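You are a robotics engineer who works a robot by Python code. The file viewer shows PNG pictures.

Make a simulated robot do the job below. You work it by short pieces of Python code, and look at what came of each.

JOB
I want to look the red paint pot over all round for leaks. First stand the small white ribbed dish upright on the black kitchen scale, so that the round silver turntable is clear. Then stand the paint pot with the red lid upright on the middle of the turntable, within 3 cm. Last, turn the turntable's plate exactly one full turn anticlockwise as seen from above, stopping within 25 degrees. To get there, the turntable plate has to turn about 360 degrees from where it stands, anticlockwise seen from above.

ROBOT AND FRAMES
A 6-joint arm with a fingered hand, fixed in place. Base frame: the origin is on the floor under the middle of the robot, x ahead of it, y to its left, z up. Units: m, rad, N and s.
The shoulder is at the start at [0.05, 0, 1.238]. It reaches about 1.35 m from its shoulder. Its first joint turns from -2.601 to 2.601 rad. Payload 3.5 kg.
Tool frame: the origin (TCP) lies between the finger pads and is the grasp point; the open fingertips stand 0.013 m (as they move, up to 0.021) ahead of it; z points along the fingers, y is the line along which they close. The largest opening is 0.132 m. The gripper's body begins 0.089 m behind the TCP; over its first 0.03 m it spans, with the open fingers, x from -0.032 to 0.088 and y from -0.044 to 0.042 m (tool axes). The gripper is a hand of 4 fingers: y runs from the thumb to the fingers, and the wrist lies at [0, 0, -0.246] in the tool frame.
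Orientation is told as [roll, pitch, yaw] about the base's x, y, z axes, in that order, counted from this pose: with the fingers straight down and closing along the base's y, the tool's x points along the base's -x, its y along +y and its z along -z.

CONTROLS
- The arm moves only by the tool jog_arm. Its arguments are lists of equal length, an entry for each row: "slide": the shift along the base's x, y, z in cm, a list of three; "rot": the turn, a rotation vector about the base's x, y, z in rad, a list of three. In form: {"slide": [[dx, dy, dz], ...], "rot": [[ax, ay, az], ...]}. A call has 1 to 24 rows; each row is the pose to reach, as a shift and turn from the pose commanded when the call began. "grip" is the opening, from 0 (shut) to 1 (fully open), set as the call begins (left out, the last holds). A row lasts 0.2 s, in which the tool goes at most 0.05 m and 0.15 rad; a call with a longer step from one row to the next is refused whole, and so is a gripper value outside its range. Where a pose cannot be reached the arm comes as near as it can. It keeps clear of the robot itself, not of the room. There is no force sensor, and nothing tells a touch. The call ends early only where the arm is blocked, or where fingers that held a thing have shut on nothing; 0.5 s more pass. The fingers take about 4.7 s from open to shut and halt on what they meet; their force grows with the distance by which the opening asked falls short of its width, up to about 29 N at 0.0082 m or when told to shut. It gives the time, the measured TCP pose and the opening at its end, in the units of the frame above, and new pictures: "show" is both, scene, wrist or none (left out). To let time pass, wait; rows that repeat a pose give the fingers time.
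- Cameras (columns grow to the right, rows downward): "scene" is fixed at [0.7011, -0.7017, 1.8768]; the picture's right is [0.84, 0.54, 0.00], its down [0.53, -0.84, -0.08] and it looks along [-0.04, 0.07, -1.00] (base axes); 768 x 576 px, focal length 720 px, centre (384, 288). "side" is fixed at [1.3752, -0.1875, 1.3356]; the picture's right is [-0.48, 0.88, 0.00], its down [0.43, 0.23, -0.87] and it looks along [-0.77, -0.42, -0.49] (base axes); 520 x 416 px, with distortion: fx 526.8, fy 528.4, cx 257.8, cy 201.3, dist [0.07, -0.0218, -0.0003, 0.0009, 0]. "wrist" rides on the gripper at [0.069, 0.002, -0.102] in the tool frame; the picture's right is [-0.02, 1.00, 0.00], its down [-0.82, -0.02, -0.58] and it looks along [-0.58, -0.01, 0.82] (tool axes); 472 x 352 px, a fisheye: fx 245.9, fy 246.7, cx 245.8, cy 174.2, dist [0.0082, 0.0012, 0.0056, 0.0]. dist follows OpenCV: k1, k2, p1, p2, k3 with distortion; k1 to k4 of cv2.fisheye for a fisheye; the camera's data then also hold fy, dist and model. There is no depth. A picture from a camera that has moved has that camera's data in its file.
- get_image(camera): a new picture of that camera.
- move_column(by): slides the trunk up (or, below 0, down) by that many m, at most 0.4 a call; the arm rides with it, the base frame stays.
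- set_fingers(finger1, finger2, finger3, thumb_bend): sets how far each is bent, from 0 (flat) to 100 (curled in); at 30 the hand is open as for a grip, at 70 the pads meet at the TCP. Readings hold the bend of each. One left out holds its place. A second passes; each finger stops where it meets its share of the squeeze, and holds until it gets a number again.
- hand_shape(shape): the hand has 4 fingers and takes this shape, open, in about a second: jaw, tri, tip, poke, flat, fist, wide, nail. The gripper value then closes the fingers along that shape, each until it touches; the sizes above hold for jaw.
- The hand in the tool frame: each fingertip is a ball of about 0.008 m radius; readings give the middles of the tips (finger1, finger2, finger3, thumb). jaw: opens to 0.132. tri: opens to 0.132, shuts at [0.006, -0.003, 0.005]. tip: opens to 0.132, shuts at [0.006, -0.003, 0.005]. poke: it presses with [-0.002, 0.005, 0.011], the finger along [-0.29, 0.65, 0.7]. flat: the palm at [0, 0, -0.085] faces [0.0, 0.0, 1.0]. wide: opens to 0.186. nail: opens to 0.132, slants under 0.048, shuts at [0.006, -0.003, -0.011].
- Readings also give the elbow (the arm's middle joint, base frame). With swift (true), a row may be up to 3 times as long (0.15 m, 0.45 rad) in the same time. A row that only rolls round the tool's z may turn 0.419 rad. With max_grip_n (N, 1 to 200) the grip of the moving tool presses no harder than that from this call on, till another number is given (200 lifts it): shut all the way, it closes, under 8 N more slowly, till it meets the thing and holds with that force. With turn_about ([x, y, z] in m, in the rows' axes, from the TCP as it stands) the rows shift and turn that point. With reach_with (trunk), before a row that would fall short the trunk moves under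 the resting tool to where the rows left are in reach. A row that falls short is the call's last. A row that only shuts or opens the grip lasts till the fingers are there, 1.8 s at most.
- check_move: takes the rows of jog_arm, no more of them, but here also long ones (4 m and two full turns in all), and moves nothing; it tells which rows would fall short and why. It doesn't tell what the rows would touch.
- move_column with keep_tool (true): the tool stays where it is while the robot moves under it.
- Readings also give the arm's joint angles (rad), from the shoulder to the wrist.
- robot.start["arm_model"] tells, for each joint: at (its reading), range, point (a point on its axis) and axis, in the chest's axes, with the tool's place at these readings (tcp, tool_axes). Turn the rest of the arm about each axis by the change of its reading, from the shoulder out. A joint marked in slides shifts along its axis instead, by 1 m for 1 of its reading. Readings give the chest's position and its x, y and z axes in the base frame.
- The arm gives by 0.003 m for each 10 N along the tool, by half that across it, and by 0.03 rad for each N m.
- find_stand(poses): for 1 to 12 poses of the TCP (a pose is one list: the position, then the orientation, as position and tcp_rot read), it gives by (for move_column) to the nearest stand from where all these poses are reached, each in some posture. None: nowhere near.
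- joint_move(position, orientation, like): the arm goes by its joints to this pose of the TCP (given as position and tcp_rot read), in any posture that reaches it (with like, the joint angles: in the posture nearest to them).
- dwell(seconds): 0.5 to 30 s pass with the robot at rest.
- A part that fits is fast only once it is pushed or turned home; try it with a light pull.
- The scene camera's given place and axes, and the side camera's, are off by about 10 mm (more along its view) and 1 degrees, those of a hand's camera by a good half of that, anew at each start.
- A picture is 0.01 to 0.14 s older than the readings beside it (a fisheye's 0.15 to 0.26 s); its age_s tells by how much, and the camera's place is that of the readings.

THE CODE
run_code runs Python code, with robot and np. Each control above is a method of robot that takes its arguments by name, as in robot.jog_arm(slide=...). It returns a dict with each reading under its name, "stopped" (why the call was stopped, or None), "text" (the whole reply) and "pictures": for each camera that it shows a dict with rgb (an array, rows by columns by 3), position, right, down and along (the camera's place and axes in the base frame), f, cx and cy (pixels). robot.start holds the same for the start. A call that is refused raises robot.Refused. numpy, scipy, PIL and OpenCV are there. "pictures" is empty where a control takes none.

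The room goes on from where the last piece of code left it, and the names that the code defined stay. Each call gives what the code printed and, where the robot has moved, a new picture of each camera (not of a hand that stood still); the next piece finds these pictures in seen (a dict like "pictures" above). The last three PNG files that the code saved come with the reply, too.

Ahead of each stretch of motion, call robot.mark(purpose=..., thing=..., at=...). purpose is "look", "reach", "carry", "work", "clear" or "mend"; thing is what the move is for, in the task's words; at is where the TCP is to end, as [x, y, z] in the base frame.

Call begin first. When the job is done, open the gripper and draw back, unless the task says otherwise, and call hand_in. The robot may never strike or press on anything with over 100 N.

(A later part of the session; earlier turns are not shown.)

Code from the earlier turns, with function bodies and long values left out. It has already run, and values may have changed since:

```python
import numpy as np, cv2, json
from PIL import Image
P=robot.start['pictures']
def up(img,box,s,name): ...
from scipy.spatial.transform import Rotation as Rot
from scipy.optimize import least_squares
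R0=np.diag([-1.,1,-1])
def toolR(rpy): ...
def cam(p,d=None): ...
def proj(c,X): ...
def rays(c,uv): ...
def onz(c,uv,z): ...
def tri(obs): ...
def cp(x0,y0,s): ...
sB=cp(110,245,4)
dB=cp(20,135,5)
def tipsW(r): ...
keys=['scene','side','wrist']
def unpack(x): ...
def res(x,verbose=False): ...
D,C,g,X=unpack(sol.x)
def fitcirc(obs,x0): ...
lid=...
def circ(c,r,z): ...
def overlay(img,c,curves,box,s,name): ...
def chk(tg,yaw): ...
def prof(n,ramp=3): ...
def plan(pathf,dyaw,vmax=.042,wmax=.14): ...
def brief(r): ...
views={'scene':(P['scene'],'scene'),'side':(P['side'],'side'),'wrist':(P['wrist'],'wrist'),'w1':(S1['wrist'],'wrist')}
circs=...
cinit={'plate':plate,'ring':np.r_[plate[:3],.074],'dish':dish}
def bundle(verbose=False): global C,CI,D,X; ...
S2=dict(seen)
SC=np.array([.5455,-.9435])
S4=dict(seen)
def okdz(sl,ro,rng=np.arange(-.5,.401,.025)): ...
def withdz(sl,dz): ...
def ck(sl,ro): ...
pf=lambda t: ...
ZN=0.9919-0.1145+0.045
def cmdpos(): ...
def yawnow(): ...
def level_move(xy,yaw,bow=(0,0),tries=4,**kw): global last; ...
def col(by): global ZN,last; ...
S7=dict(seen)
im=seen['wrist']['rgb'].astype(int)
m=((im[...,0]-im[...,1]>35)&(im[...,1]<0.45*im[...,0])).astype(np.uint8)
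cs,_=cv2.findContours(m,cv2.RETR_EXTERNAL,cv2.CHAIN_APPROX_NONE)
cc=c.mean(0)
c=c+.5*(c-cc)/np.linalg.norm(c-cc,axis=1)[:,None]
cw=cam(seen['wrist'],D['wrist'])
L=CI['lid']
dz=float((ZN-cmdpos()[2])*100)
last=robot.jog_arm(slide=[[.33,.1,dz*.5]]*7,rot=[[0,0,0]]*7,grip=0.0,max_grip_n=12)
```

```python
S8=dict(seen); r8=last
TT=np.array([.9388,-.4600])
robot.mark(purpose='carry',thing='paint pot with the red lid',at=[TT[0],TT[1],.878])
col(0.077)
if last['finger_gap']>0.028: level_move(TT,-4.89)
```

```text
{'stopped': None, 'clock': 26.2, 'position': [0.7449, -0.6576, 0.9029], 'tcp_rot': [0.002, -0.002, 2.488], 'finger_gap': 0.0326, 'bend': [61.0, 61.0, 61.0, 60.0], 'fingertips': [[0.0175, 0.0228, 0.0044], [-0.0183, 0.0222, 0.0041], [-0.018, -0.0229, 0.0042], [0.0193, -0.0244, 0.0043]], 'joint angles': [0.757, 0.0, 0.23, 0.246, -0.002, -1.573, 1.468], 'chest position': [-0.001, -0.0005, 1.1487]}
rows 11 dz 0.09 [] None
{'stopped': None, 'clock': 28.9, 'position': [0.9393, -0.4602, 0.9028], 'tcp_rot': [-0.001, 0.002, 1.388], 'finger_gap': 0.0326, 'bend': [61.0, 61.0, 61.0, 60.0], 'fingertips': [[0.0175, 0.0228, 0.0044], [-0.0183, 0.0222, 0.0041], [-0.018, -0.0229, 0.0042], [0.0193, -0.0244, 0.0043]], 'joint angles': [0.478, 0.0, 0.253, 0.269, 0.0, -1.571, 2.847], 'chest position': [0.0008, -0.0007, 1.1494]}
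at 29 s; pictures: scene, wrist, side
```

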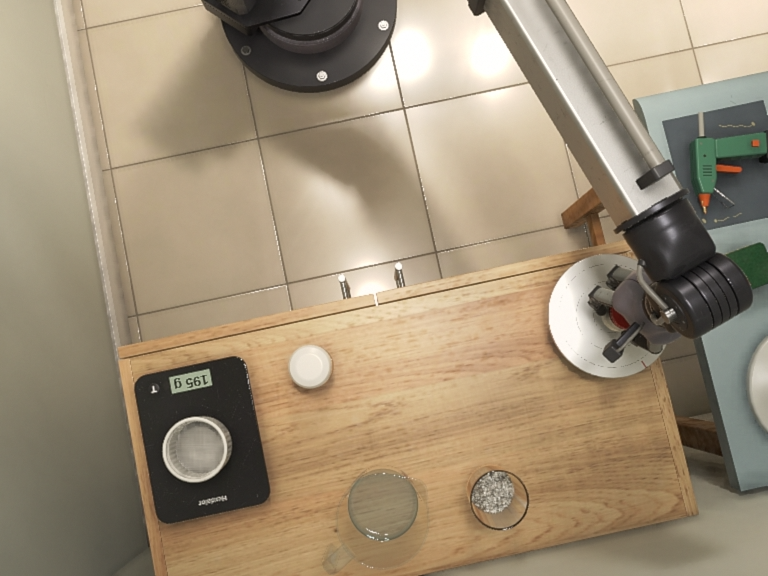

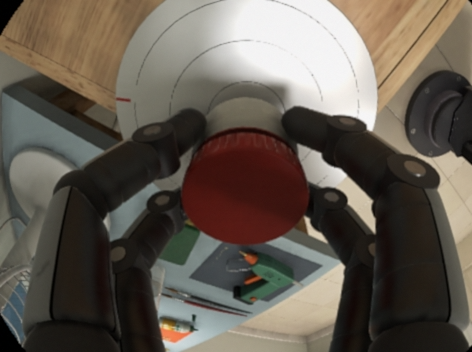

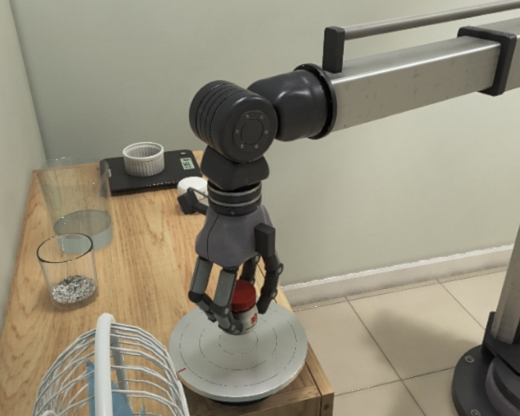

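```python
S9=dict(seen); r9=last
from scipy.ndimage import map_coordinates, gaussian_filter
def ringpts(p,c,cen,r,z,angs,w=.006):
    g=p['rgb'].astype(float).mean(2); out=[]
    rr=np.linspace(r-w,r+w,49)
    for a in angs:
        prof_=np.mean([map_coordinates(g,(proj(c,np.c_[cen[0]+rr*np.cos(a+d),cen[1]+rr*np.sin(a+d),np.full(49,z)])-.5)[:,::-1].T,order=1,cval=0) for d in np.linspace(-.03,.03,5)],0)
        base=np.linspace(prof_[:4].mean(),prof_[-4:].mean(),49); d=base-prof_; i=d.argmax()
        if min(base)>90 and d[i]>15 and (d>d[i]/2).sum()<10 and 5<i<43:
            ww=np.clip(d-d[i]/2,0,None); r_=(rr*ww).sum()/ww.sum(); out.append(tuple(proj(c,[cen[0]+r_*np.cos(a),cen[1]+r_*np.sin(a),z])[0]))
    return out
for nm,S in (('w9',S9),('w2',S2),('w4',S4)):
    q=ringpts(S['wrist'],cam(S['wrist'],D['wrist']),TT,.0747,.8512,np.arange(0,6.28,.22)); print(nm,len(q))
    views[nm]=(S['wrist'],'wrist'); circs['ring'][nm]=q
bundle()
cw=cam(seen['wrist'],D['wrist']); Rg=CI['ring']
overlay(seen['wrist']['rgb'],cw,[circ(Rg,Rg[3],Rg[2]),circ(Rg,.0895,Rg[2]),np.array([X['mark_o'],X['mark_i']])],(100,0,390,260),4,'a.png')
```

```text
w9 9
w2 8
w4 6
{'scene': array([ 0.00678515, -0.00613437, -0.0122395 ,  0.01978171, -0.00383315,
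       -0.01347146]), 'side': array([ 0.00155614, -0.00886896, -0.00083766, -0.00553072, -0.01038836,
       -0.00108425]), 'wrist': array([ 0.00024016,  0.00142939,  0.01050064,  0.00068118, -0.00144226,
       -0.00141013])}
{'plate': array([ 0.93855432, -0.4597712 ,  0.85128558,  0.08948044]), 'ring': array([ 0.93854595, -0.45980888,  0.85096666,  0.07471015]), 'dish': array([ 0.93863888, -0.45962582,  0.89671025,  0.04494575]), 'lid': array([ 0.7445826 , -0.65813091,  0.85280662,  0.02306272])}
{'lid': array([ 0.7429, -0.6591,  0.8524]), 'd1': array([ 0.4482, -0.8869,  0.8191]), 'gapM': array([ 0.6453, -0.6283,  0.7992]), 'mark_o': array([ 1.02  , -0.4962,  0.8517])}
at 29 s; pictures: a.png
```

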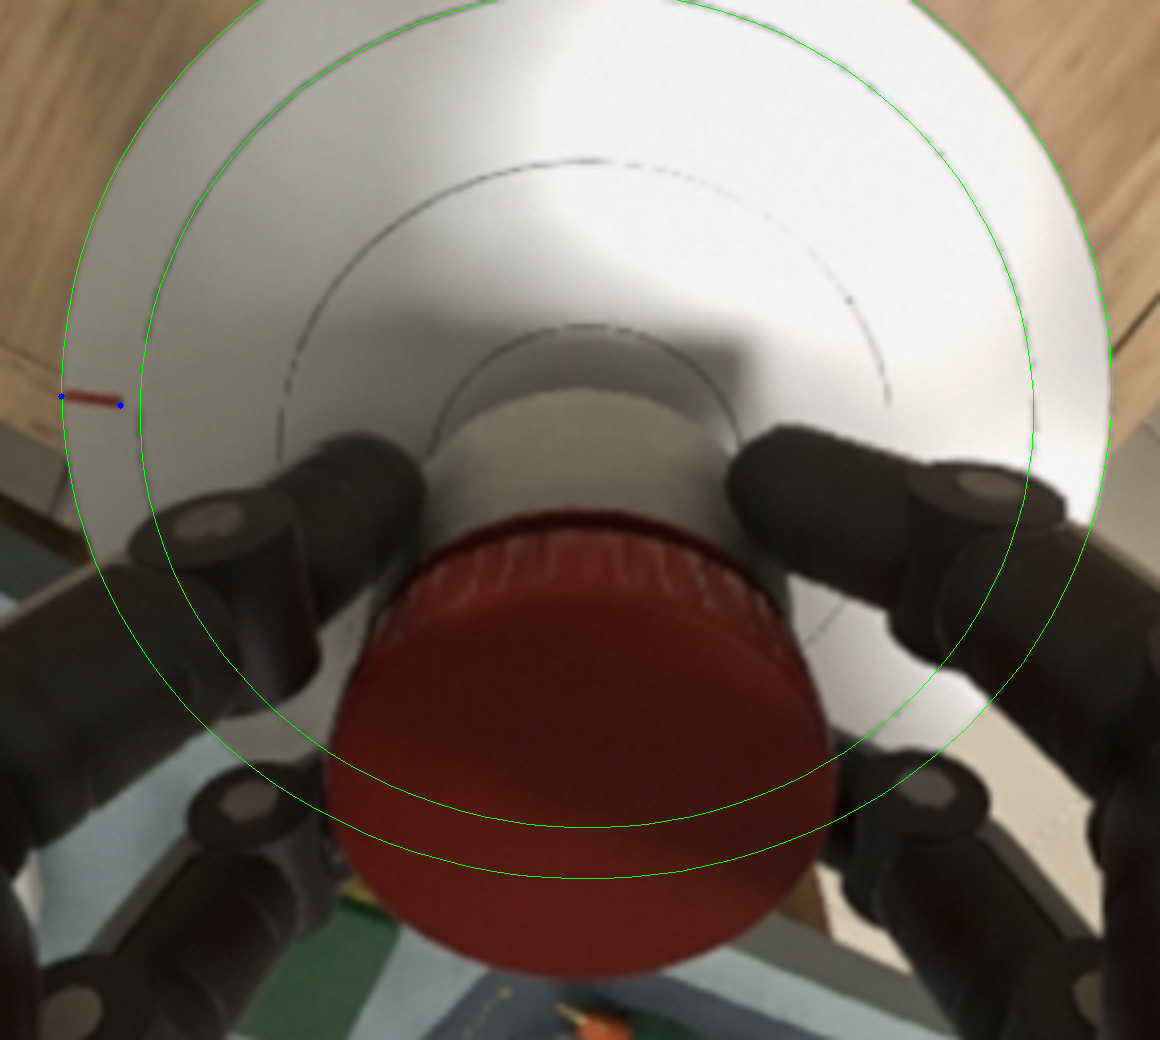

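```python
TT=np.array([.9386,-.4598])
robot.mark(purpose='carry',thing='paint pot with the red lid',at=[TT[0],TT[1],.877])
col(-0.0263)
TAU=np.radians(4); RHO=.072; ct=np.array([0,.074,.005])
def pose(psi,delta,tau=TAU,rho=RHO):
    R=Rot.from_euler('z',psi).as_matrix()@Rot.from_euler('x',-tau).as_matrix()@R0
    ph=psi+np.pi/2+delta
    return np.r_[TT+rho*np.array([np.cos(ph),np.sin(ph)])-(R@ct)[:2],ZN+.2463*(1-np.cos(tau))],R
def rows(poses,p,R):
    return [[float(x) for x in (q-p)*100] for q,_ in poses],[[float(x) for x in Rot.from_matrix(Q@R.T).as_rotvec()] for _,Q in poses]
PSI0=yawnow(); print(PSI0)
pc=cmdpos(); Rc=toolR([0,0,PSI0]); print(pc,ZN)
D0=np.radians(-18)
ps=[(pc,Rc)]*6+[pose(PSI0,D0*t,TAU*t,.074+(RHO-.074)*t) for t in prof(9)]
sl,ro=rows(ps,pc,Rc); print(np.round(sl,2)); print(robot.check_move(slide=sl,rot=ro)['text'])
```

```text
{'stopped': None, 'clock': 29.8, 'position': [0.9394, -0.462, 0.876], 'tcp_rot': [-0.001, 0.0, 1.39], 'finger_gap': 0.0326, 'bend': [61.0, 61.0, 61.0, 60.0], 'fingertips': [[0.0175, 0.0228, 0.0044], [-0.0183, 0.0222, 0.0041], [-0.018, -0.0229, 0.0042], [0.0193, -0.0244, 0.0043]], 'joint angles': [0.478, 0.0, 0.253, 0.269, 0.0, -1.571, 2.845], 'chest position': [0.0005, -0.0007, 1.1229]}
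-4.8931853071795866
[ 0.93895267 -0.46077288  0.87549942] 0.8771
[[ 0.    0.    0.  ]
 [ 0.    0.    0.  ]
 [ 0.    0.    0.  ]
 [ 0.    0.    0.  ]
 [ 0.    0.    0.  ]
 [ 0.    0.    0.  ]
 [-0.02  0.17  0.16]
 [ 0.04  0.36  0.16]
 [ 0.14  0.67  0.16]
 [ 0.26  1.02  0.17]
 [ 0.41  1.36  0.18]
 [ 0.57  1.69  0.19]
 [ 0.72  1.97  0.21]
 [ 0.82  2.13  0.22]
 [ 0.86  2.2   0.22]]
every row is in reach
fingertips at the last pose, as now bent (base frame): [[0.922, -0.452, 0.872], [0.929, -0.417, 0.872], [0.974, -0.425, 0.876], [0.968, -0.462, 0.875]]
at 30 s; pictures: scene, wrist, side
```

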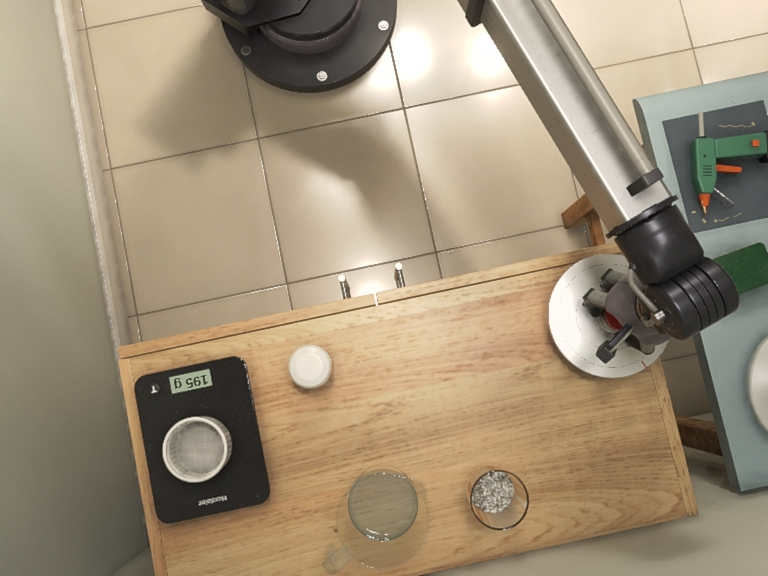

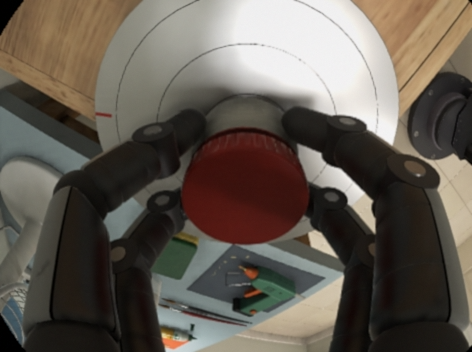

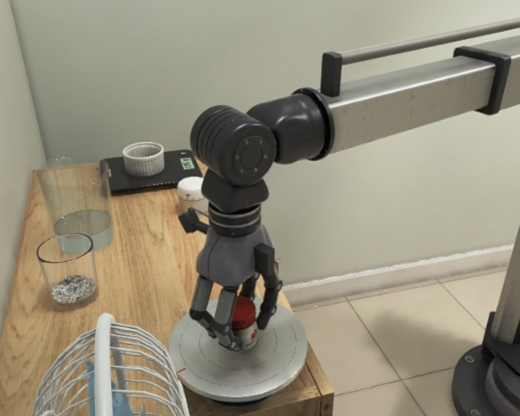

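```python
robot.mark(purpose='reach',thing="turntable's plate",at=[float(ps[-1][0][0]),float(ps[-1][0][1]),.866])
last=robot.jog_arm(slide=sl,rot=ro,grip=1.0,max_grip_n=200); print(last['text']); print(tipsW(last), np.hypot(*(tipsW(last)[:,:2]-TT).T))
```

```text
clock: 35.0
position: [0.9479, -0.4392, 0.8766]
tcp_rot: [-0.066, -0.004, 1.389]
finger_gap: 0.1317
shape: jaw
bend: [30.0, 30.0, 30.0, 30.0]
fingertips: [[0.0178, 0.0735, 0.0059], [-0.0176, 0.0738, 0.0063], [-0.0185, -0.0737, 0.0045], [0.0185, -0.0734, 0.0053]]
joint angles: [0.461, 0.0, 0.244, 0.26, 0.021, -1.51, 2.862]
elbow: [0.843, -0.3952, 1.1242]
joints allow a turn about the tool's z of: [0.0, -5.76]
trunk travel left (down, up): [-0.788, 0.182]
chest position: [0.0005, -0.0007, 1.1229]
chest axes: [[1.0, 0.0, 0.0], [0.0, 1.0, 0.0], [0.0, 0.0, 1.0]]
[[ 0.87294094 -0.44347503  0.86579425]
 [ 0.87907293 -0.40860768  0.86551694]
 [ 1.02386398 -0.43435583  0.87704446]
 [ 1.01693263 -0.470698    0.87607843]] [0.06765808 0.07851195 0.08897951 0.07908709]
at 35 s; pictures: scene, wrist, side
```

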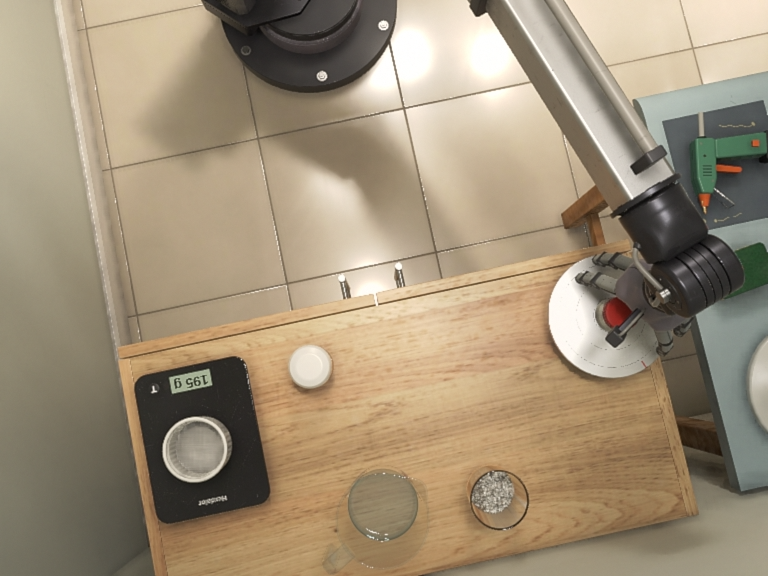

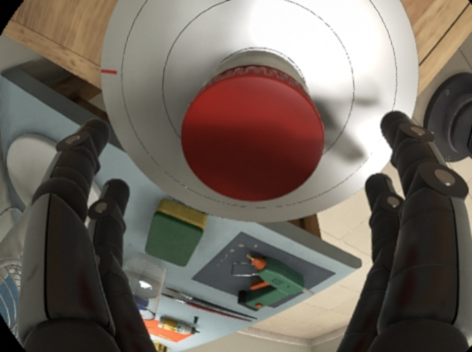

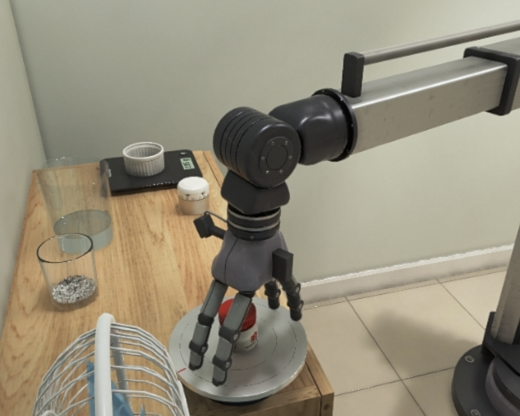

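```python
S10=dict(seen); r10=last
def markangle(S):
    out={}
    for k in S:
        c=cam(S[k],D[k]); im=S[k]['rgb'].astype(float); red=(im[...,0]-(im[...,1]+im[...,2])/2)
        A=np.radians(np.arange(-180,180,.5)); v=np.mean([map_coordinates(red,(proj(c,np.c_[TT[0]+r*np.cos(A),TT[1]+r*np.sin(A),np.full(len(A),.8515)])-.5)[:,::-1].T,order=1) for r in (.080,.082,.084,.086)],0)
        v=v-np.maximum(np.roll(v,8),np.roll(v,-8)); i=v.argmax(); out[k]=(float(np.degrees(A[i]).round(1)),float(v[i].round(0)))
    return out
print(markangle(P),markangle(seen))
robot.mark(purpose='reach',thing="turntable's plate",at=[.9479,-.4392,.867])
col(-0.0095); print(tipsW(last))
pc=cmdpos(); Rc=pose(PSI0,D0)[1]; print(pc,ZN)
def stroke(f0,f1,n,ramp=2): 
    return [pose(PSI0+(2*np.pi+2*D0)*f,D0-2*D0*f) for f in f0+(f1-f0)*prof(n,ramp)]
ps=stroke(0,.52,22); sl,ro=rows(ps,pc,Rc); print(robot.check_move(slide=sl,rot=ro)['text'])
print(max(Rot.from_matrix(ps[i+1][1]@ps[i][1].T).magnitude() for i in range(len(ps)-1)))
```

```text
{'scene': (-24.0, 23.0), 'wrist': (-50.0, 1.0), 'side': (-24.0, 30.0)} {'scene': (-24.0, 28.0), 'wrist': (-25.5, 62.0), 'side': (-24.0, 32.0)}
{'stopped': None, 'clock': 35.9, 'position': [0.9478, -0.4393, 0.8679], 'tcp_rot': [-0.068, 0.0, 1.391], 'finger_gap': 0.1317, 'bend': [30.0, 30.0, 30.0, 30.0], 'fingertips': [[0.0178, 0.0735, 0.0059], [-0.0176, 0.0738, 0.0063], [-0.0185, -0.0737, 0.0045], [0.0185, -0.0734, 0.0053]], 'joint angles': [0.459, 0.0, 0.244, 0.258, 0.019, -1.504, 2.862], 'chest position': [-0.0001, 0.001, 1.1129]}
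[[ 0.87286321 -0.44377119  0.85701949]
 [ 0.87892602 -0.40889317  0.85660003]
 [ 1.02375356 -0.43430215  0.86841814]
 [ 1.01689588 -0.47066191  0.8675996 ]]
[ 0.94744033 -0.4391429   0.86749069] 0.8676
every row is in reach
fingertips at the last pose, as now bent (base frame): [[1.012, -0.469, 0.857], [0.999, -0.503, 0.857], [0.862, -0.448, 0.868], [0.875, -0.414, 0.868]]
0.14557082790891365
at 36 s; pictures: scene, wrist, side
```

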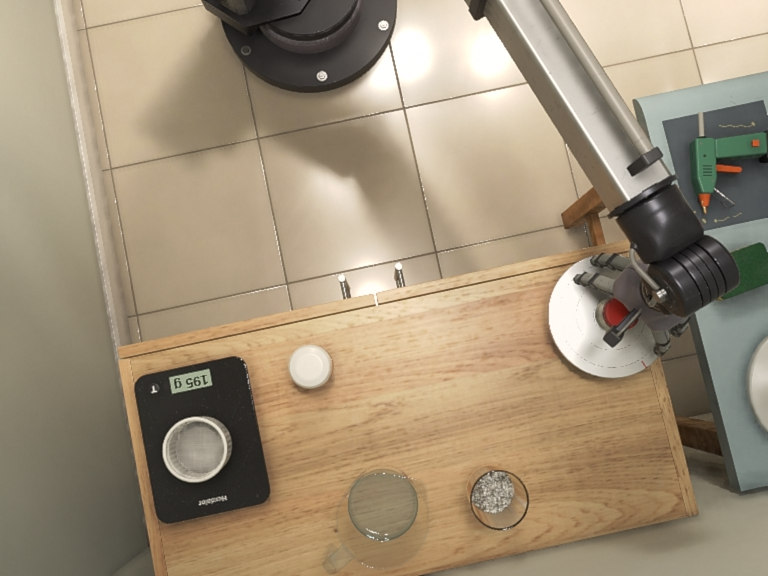

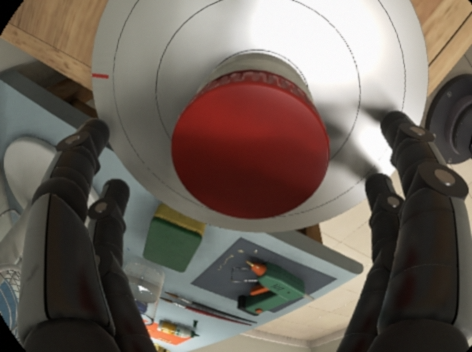

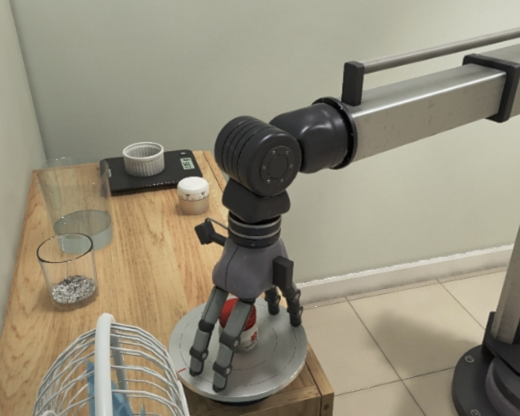

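```python
S11=dict(seen); r11=last
A_=S10['wrist']['rgb'][80:230,320:472]; B_=S11['wrist']['rgb'][80:230,320:472]
Image.fromarray(np.hstack([A_,B_])).resize((304*5,150*5),Image.BICUBIC).save('a.png')
A_=S10['side']['rgb'][270:400,170:320]; B_=S11['side']['rgb'][270:400,170:320]
Image.fromarray(np.hstack([A_,B_])).resize((300*5,130*5),Image.BICUBIC).save('b.png')
def shift(a,b,box):
    x0,y0,x1,y1=box; g=lambda i:cv2.cvtColor(i,cv2.COLOR_RGB2GRAY).astype(np.float32)
    W=np.array([[1,0,x0],[0,1,y0]],np.float32)
    cc,W=cv2.findTransformECC(g(a)[y0:y1,x0:x1],g(b),W,cv2.MOTION_TRANSLATION,(3,100,1e-5),None,1); return (W[:,2]-[x0,y0]).round(2),round(cc,3)
for nm,box in dict(f1=(405,124,435,145),f2=(382,195,402,213),th=(58,133,90,150),f3=(92,200,112,216)).items(): print(nm,shift(S10['wrist']['rgb'],S11['wrist']['rgb'],box))
for S,r in ((S10,r10),(S11,r11)):
    c=cam(S['wrist'],D['wrist']); q1=ringpts(S['wrist'],c,TT,.0747,.851,np.arange(0,6.28,.05)); 
    f=least_squares(lambda x:np.hypot(*(onz(c,q1,x[2])[:,:2]-x[:2]).T)-.0747,[*TT,.851],loss='soft_l1',f_scale=.0003); print(len(q1),f.x,tipsW(r)[:,2]-f.x[2])
```

```text
f1 (array([0.91, 0.84]), 0.913)
f2 (array([0.12, 0.11]), 0.998)
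th (array([ 0.11, -0.02]), 0.992)
f3 (array([-0.14, -0.  ]), 0.993)
31 [ 0.93919146 -0.46207583  0.85172039] [0.01407386 0.01379655 0.02532407 0.02435803]
30 [ 0.93933201 -0.46125869  0.85022417] [0.00679532 0.00637586 0.01819397 0.01737543]
at 36 s; pictures: a.png, b.png
```

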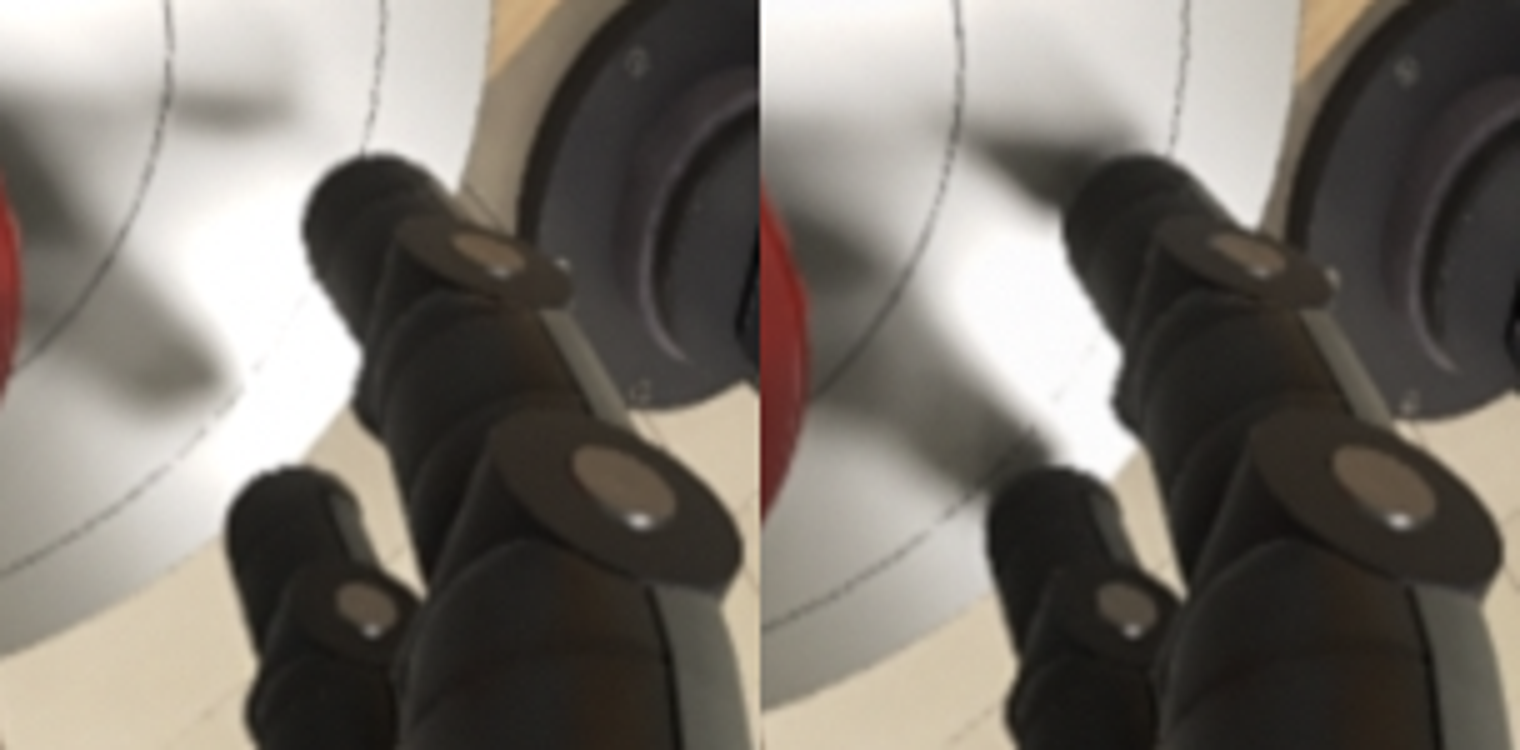

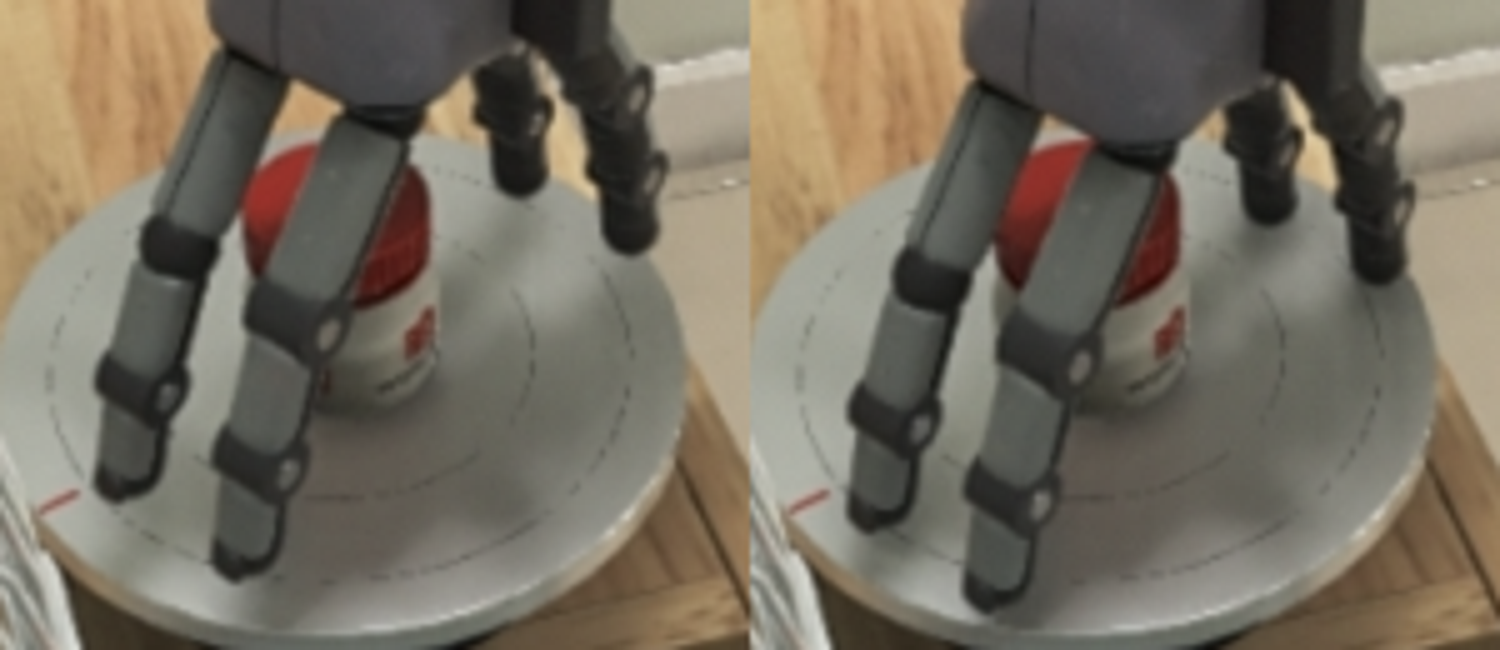

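```python
T10=tipsW(r10); tcp=np.array(r10['position']); Rr=toolR(r10['tcp_rot'])
parts={'boom':((400,70,470,100),np.array([.75,-.35,1.13])),'wrist':((230,125,270,175),tcp+Rr@[0,0,-.246]+[.03,.03,0]),'body':((232,240,290,283),tcp+Rr@[-.035,-.02,-.11]),
'f2':((286,285,302,312),T10[1]+[0,0,.025]),'f1':((266,286,281,302),T10[0]+[0,0,.02]),'f3':((215,330,236,372),T10[2]+[0,0,.035]),'th':((192,316,210,358),T10[3]+[0,0,.035])}
for n,(box,Xw) in parts.items():
    e=(proj(C['side'],Xw-[0,0,.001])-proj(C['side'],Xw))[0]
    x0,y0,x1,y1=box; g_=lambda i:cv2.cvtColor(i,cv2.COLOR_RGB2GRAY).astype(np.float32)
    W=np.array([[1,0,x0],[0,1,y0+e[1]*9]],np.float32)
    cc,W=cv2.findTransformECC(g_(S10['side']['rgb'])[y0:y1,x0:x1],g_(S11['side']['rgb']),W,cv2.MOTION_TRANSLATION,(3,100,1e-5),None,1)
    s=W[:,2]-[x0,y0]; print(n,s.round(2),round(cc,3),'mm',(s[1]/e[1]).round(2))
```

```text
boom [-0.35  8.03] 0.992 mm 10.1
wrist [1.62 9.31] 0.956 mm 10.0
body [0.42 7.12] 0.983 mm 9.67
f2 [-0.17  6.25] 0.969 mm 10.42
f1 [-0.09  6.07] 0.988 mm 10.36
f3 [0.31 6.47] 0.975 mm 9.61
th [0.57 6.44] 0.983 mm 9.75
at 36 s; pictures: none, as the robot has not moved
```

```python
robot.mark(purpose='work',thing="turntable's plate",at=[.9479,-.4392,.8645])
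col(-0.0035); print(tipsW(last))
def sank(Sa,Sb,guess):
    for n,(box,Xw) in parts.items():
        e=(proj(C['side'],Xw-[0,0,.001])-proj(C['side'],Xw))[0]
        x0,y0,x1,y1=box; y0+=6; y1+=6
        W=np.array([[1,0,x0],[0,1,y0+e[1]*guess]],np.float32)
        cc,W=cv2.findTransformECC(g_(Sa['rgb'])[y0:y1,x0:x1],g_(Sb['rgb']),W,cv2.MOTION_TRANSLATION,(3,100,1e-5),None,1)
        s=W[:,2]-[x0,y0]; print(n,s.round(2),round(cc,3),'mm',(s[1]/e[1]).round(2))
sank(S11['side'],robot.get_image(camera='side')['pictures']['side'],2)
```

```text
{'stopped': None, 'clock': 36.5, 'position': [0.9484, -0.4387, 0.8645], 'tcp_rot': [-0.056, 0.003, 1.391], 'finger_gap': 0.1317, 'bend': [30.0, 30.0, 30.0, 30.0], 'fingertips': [[0.0181, 0.0742, 0.0055], [-0.0176, 0.0735, 0.005], [-0.0185, -0.0737, 0.0045], [0.0185, -0.0734, 0.0053]], 'joint angles': [0.459, 0.0, 0.246, 0.26, 0.014, -1.517, 2.862], 'chest position': [-0.0001, -0.0, 1.1103]}
[[ 0.87257144 -0.44334334  0.85490994]
 [ 0.87961601 -0.40833737  0.85534123]
 [ 1.02435423 -0.43370348  0.8640766 ]
 [ 1.0174865  -0.47006373  0.86337207]]
boom [-0.69  2.52] 0.996 mm 3.17
wrist [-1.43  3.4 ] 0.967 mm 3.65
body [-0.17  2.42] 0.987 mm 3.28
f2 [0.09 0.62] 0.994 mm 1.04
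f1 [0.13 0.54] 0.993 mm 0.93
f3 [0.08 2.44] 0.991 mm 3.62
th [0.13 2.36] 0.995 mm 3.57
at 37 s; pictures: scene, wrist, side
```

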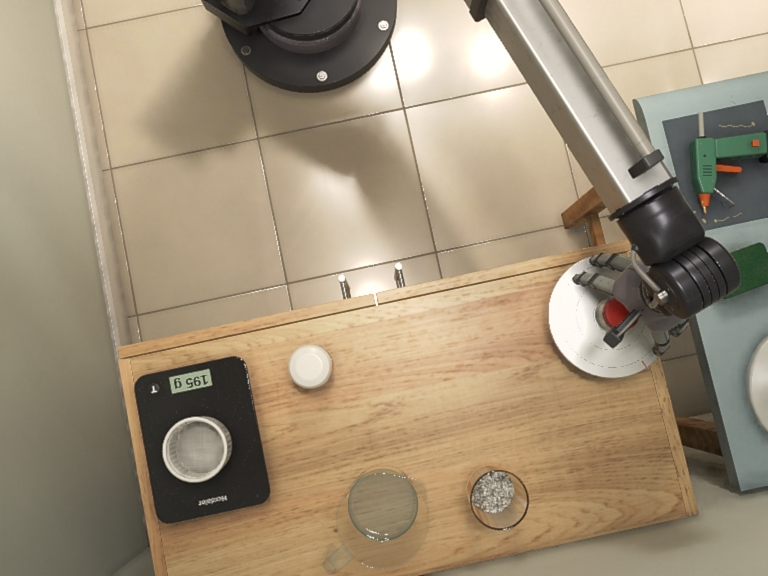

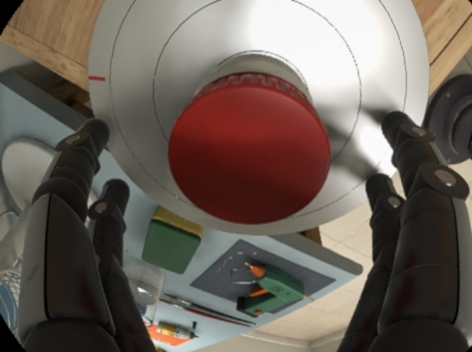

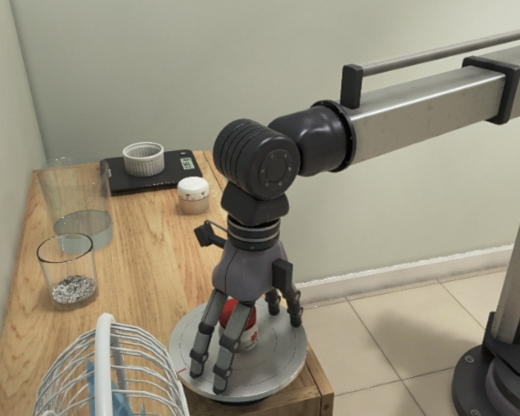

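```python
S12=dict(seen); r12=last
print(robot.check_move(slide=[[0,0,0]],rot=[[0,0,0]])['text'])
pc=cmdpos(); Rc=pose(PSI0,D0)[1]; print(pc,ZN)
ps=stroke(0,.52,23); sl,ro=rows(ps,pc,Rc)
pe=pose(PSI0+2*np.pi+2*D0,-D0)[0]
robot.mark(purpose='work',thing="turntable's plate",at=[float(x) for x in pe])
last=robot.jog_arm(slide=sl,rot=ro); print(last['text'])
def status():
    S={k:robot.get_image(camera=k)['pictures'][k] for k in keys}
    t=tipsW(last); m=t[:2].mean(0)[:2]-TT
    print('mark',markangle(S),'finger angle',np.degrees(np.arctan2(m[1],m[0])).round(1),'r',np.hypot(*(t[:,:2]-TT).T).round(4),'z',t[:,2].round(4)); return S
m=tipsW(r12)[:2].mean(0)[:2]-TT; print('start finger angle',np.degrees(np.arctan2(m[1],m[0])))
S13=status()
```

```text
every row is in reach
fingertips at the last pose, as now bent (base frame): [[0.872, -0.444, 0.854], [0.878, -0.408, 0.854], [1.024, -0.435, 0.864], [1.017, -0.47, 0.864]]
[ 0.94764295 -0.43908802  0.86407504] 0.8641000000000001
clock: 41.6
position: [0.9368, -0.4591, 0.8641]
tcp_rot: [-0.055, -0.001, -1.954]
finger_gap: 0.1317
shape: jaw
bend: [30.0, 30.0, 30.0, 30.0]
fingertips: [[0.0181, 0.0742, 0.0055], [-0.0176, 0.0735, 0.005], [-0.0185, -0.0737, 0.0045], [0.0185, -0.0734, 0.0053]]
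joint angles: [0.476, 0.0, 0.258, 0.272, -0.007, -1.627, -0.093]
elbow: [0.8597, -0.4207, 1.1086]
joints allow a turn about the tool's z of: [2.967, -2.793]
trunk travel left (down, up): [-0.775, 0.195]
chest position: [-0.0003, -0.0, 1.1102]
chest axes: [[1.0, 0.0, 0.0005], [0.0, 1.0, -0.0002], [-0.0005, 0.0002, 1.0]]
start finger angle 151.4847776619188
mark {'scene': (12.5, 5.0), 'side': (164.0, 19.0), 'wrist': (164.0, 50.0)} finger angle -21.8 r [0.0741 0.0733 0.078  0.0777] z [0.8545 0.8551 0.8637 0.8628]
at 42 s; pictures: scene, wrist, side
```

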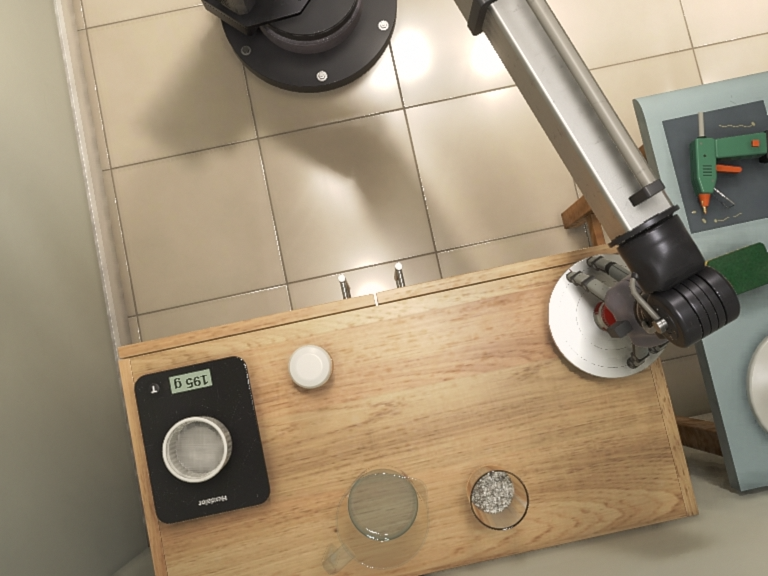

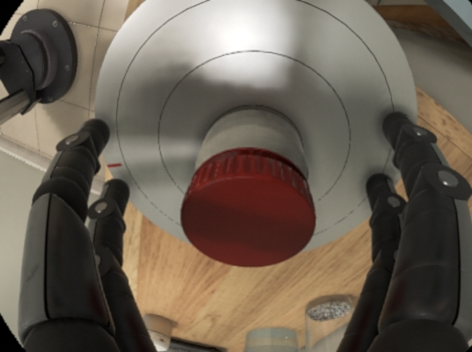

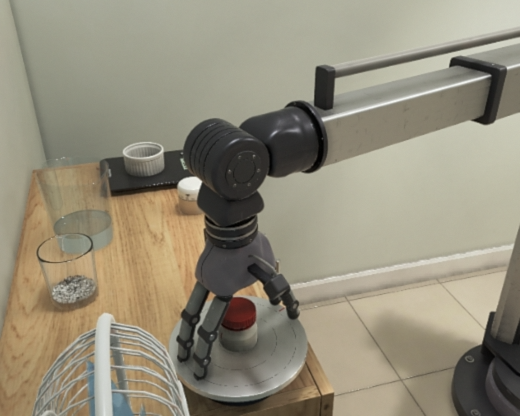

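```python
pc,Rc=ps[-1]; print(pc,cmdpos())
ps=stroke(.52,.997,23,ramp=3); sl,ro=rows(ps,pc,Rc)
print(robot.check_move(slide=sl,rot=ro)['text'])
robot.mark(purpose='work',thing="turntable's plate",at=[float(x) for x in ps[-1][0]])
last=robot.jog_arm(slide=sl,rot=ro); print(last['text'])
S14=status()
```

```text
[ 0.93756687 -0.45841015  0.86469997] [ 0.937075   -0.45865954  0.86457569]
every row is in reach
fingertips at the last pose, as now bent (base frame): [[0.862, -0.437, 0.854], [0.889, -0.412, 0.854], [0.989, -0.521, 0.865], [0.962, -0.545, 0.865]]
clock: 46.6
position: [0.9243, -0.4785, 0.8644]
tcp_rot: [-0.053, -0.004, 0.743]
finger_gap: 0.1316
shape: jaw
bend: [30.0, 30.0, 30.0, 30.0]
fingertips: [[0.0181, 0.0742, 0.0055], [-0.0176, 0.0735, 0.005], [-0.0185, -0.0737, 0.0045], [0.0185, -0.0734, 0.0053]]
joint angles: [0.497, 0.0, 0.246, 0.258, -0.016, -1.52, -2.81]
elbow: [0.8282, -0.426, 1.1096]
joints allow a turn about the tool's z of: [5.76, -0.175]
trunk travel left (down, up): [-0.775, 0.195]
chest position: [-0.0001, -0.0, 1.1102]
chest axes: [[1.0, 0.0, 0.0003], [0.0, 1.0, -0.0001], [-0.0003, 0.0001, 1.0]]
mark {'scene': (-26.5, 24.0), 'side': (-26.5, 35.0), 'wrist': (-28.5, 50.0)} finger angle 151.2 r [0.081  0.0693 0.0781 0.0881] z [0.8549 0.8556 0.8639 0.8629]
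at 47 s; pictures: scene, wrist, side
```

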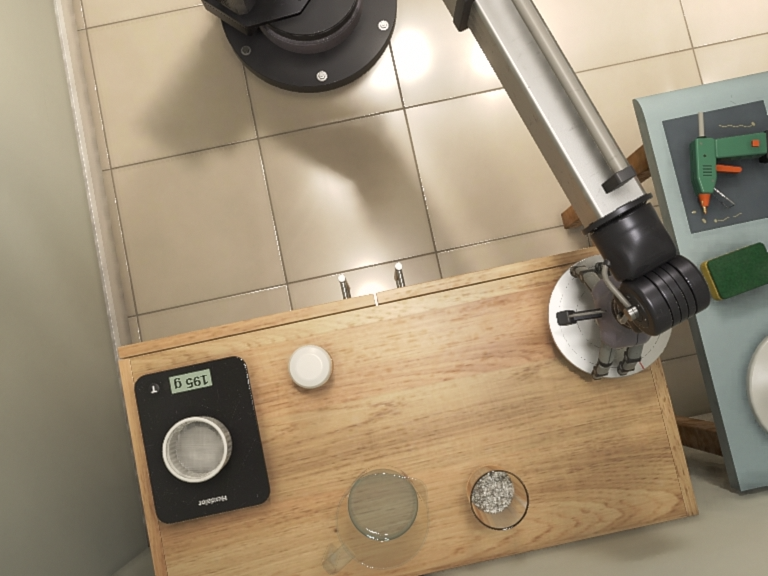

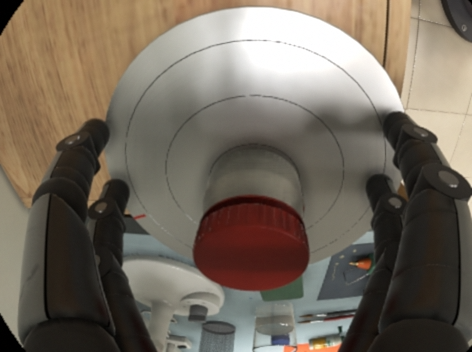

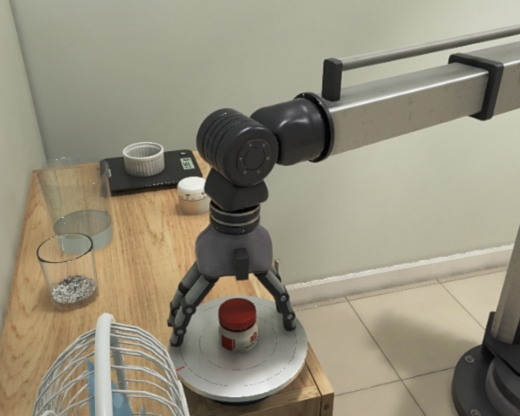

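```python
robot.mark(purpose='clear',thing="turntable's plate",at=[.9243,-.4785,1.024])
col(0.16)
S15=status()
def redc(p,box):
    x0,y0,x1,y1=box; im=p['rgb'][y0:y1,x0:x1].astype(int); m=((im[...,0]-im[...,1]>50)&(im[...,1]<.55*im[...,0])).astype(np.uint8)
    n,l,st,ce=cv2.connectedComponentsWithStats(m); i=1+st[1:,4].argmax(); return ce[i]+[x0+.5,y0+.5]
cw=cam(S15['wrist'],D['wrist']); print('lid offset',onz(cw,[redc(S15['wrist'],(150,0,350,200))],.902)[0,:2]-TT)
overlay(S15['side']['rgb'],C['side'],[circ(TT,.0895,.851),circ(TT,.0235,.904),circ(TT,.0235,.851)],(150,270,330,416),5,'a.png')
Image.fromarray(np.clip(np.abs(S15['scene']['rgb'].astype(int)-P['scene']['rgb'])*3,0,255).astype(np.uint8)).save('b.png')
```

```text
{'stopped': None, 'clock': 48.9, 'position': [0.9248, -0.4794, 1.0237], 'tcp_rot': [-0.071, 0.0, 0.742], 'finger_gap': 0.132, 'bend': [29.0, 30.0, 30.0, 30.0], 'fingertips': [[0.018, 0.0745, 0.0046], [-0.0176, 0.0735, 0.005], [-0.0185, -0.0737, 0.0045], [0.0185, -0.0734, 0.0053]], 'joint angles': [0.496, 0.0, 0.244, 0.257, -0.023, -1.504, -2.808], 'chest position': [0.0008, -0.0003, 1.2702]}
mark {'scene': (114.5, 5.0), 'side': (-26.5, 27.0), 'wrist': (-29.0, 23.0)} finger angle 151.6 r [0.0804 0.0681 0.0791 0.0892] z [1.0138 1.0135 1.0244 1.0236]
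lid offset [-0.001108   -0.00419331]
at 49 s; pictures: scene, wrist, side, a.png, b.png
```

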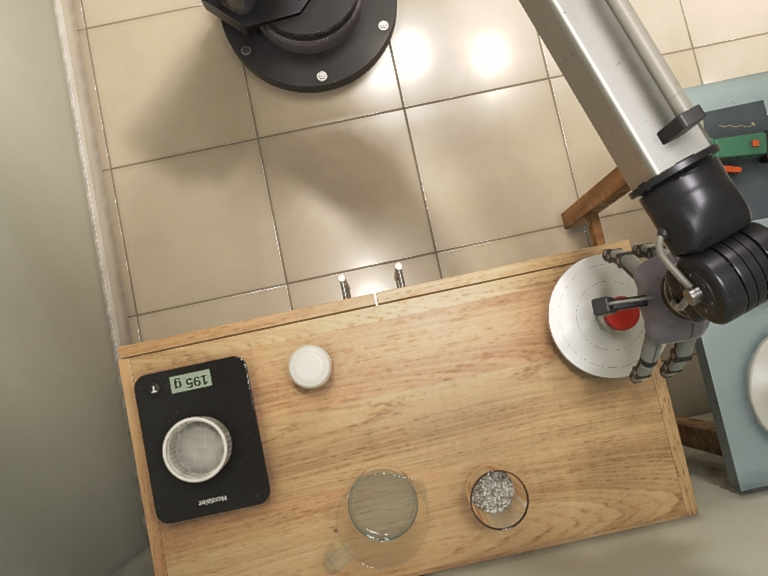

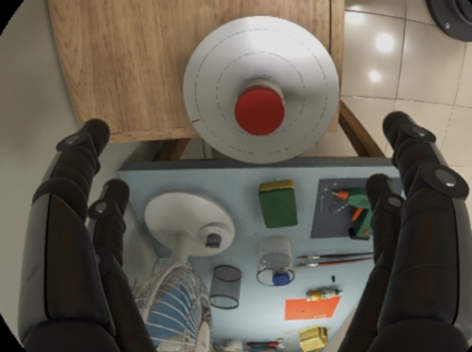

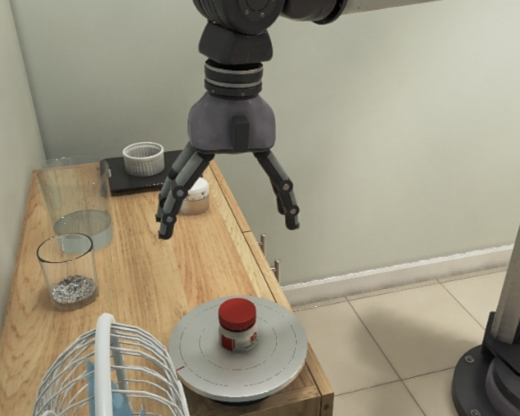

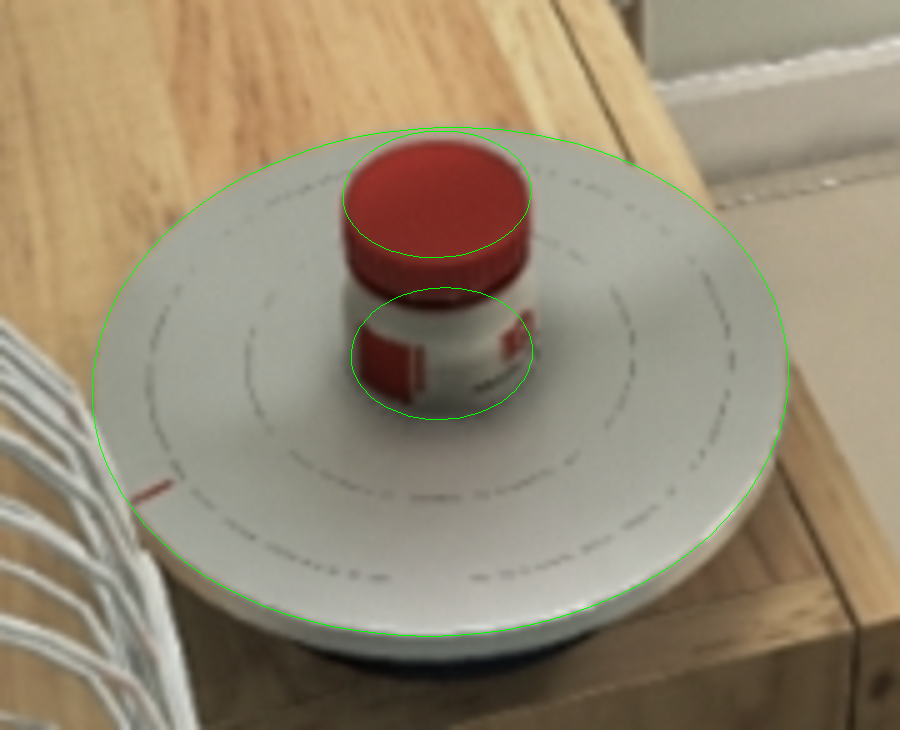

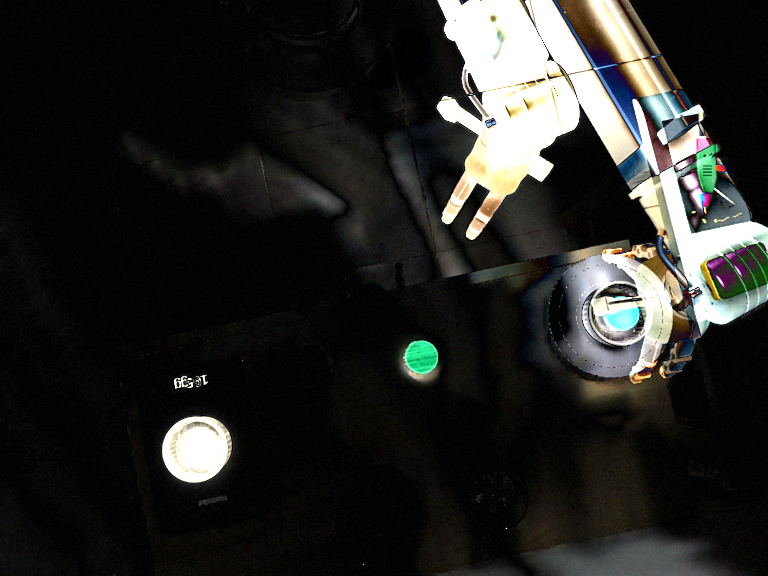

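Request:
hand_in()

```text
Handed in.
```

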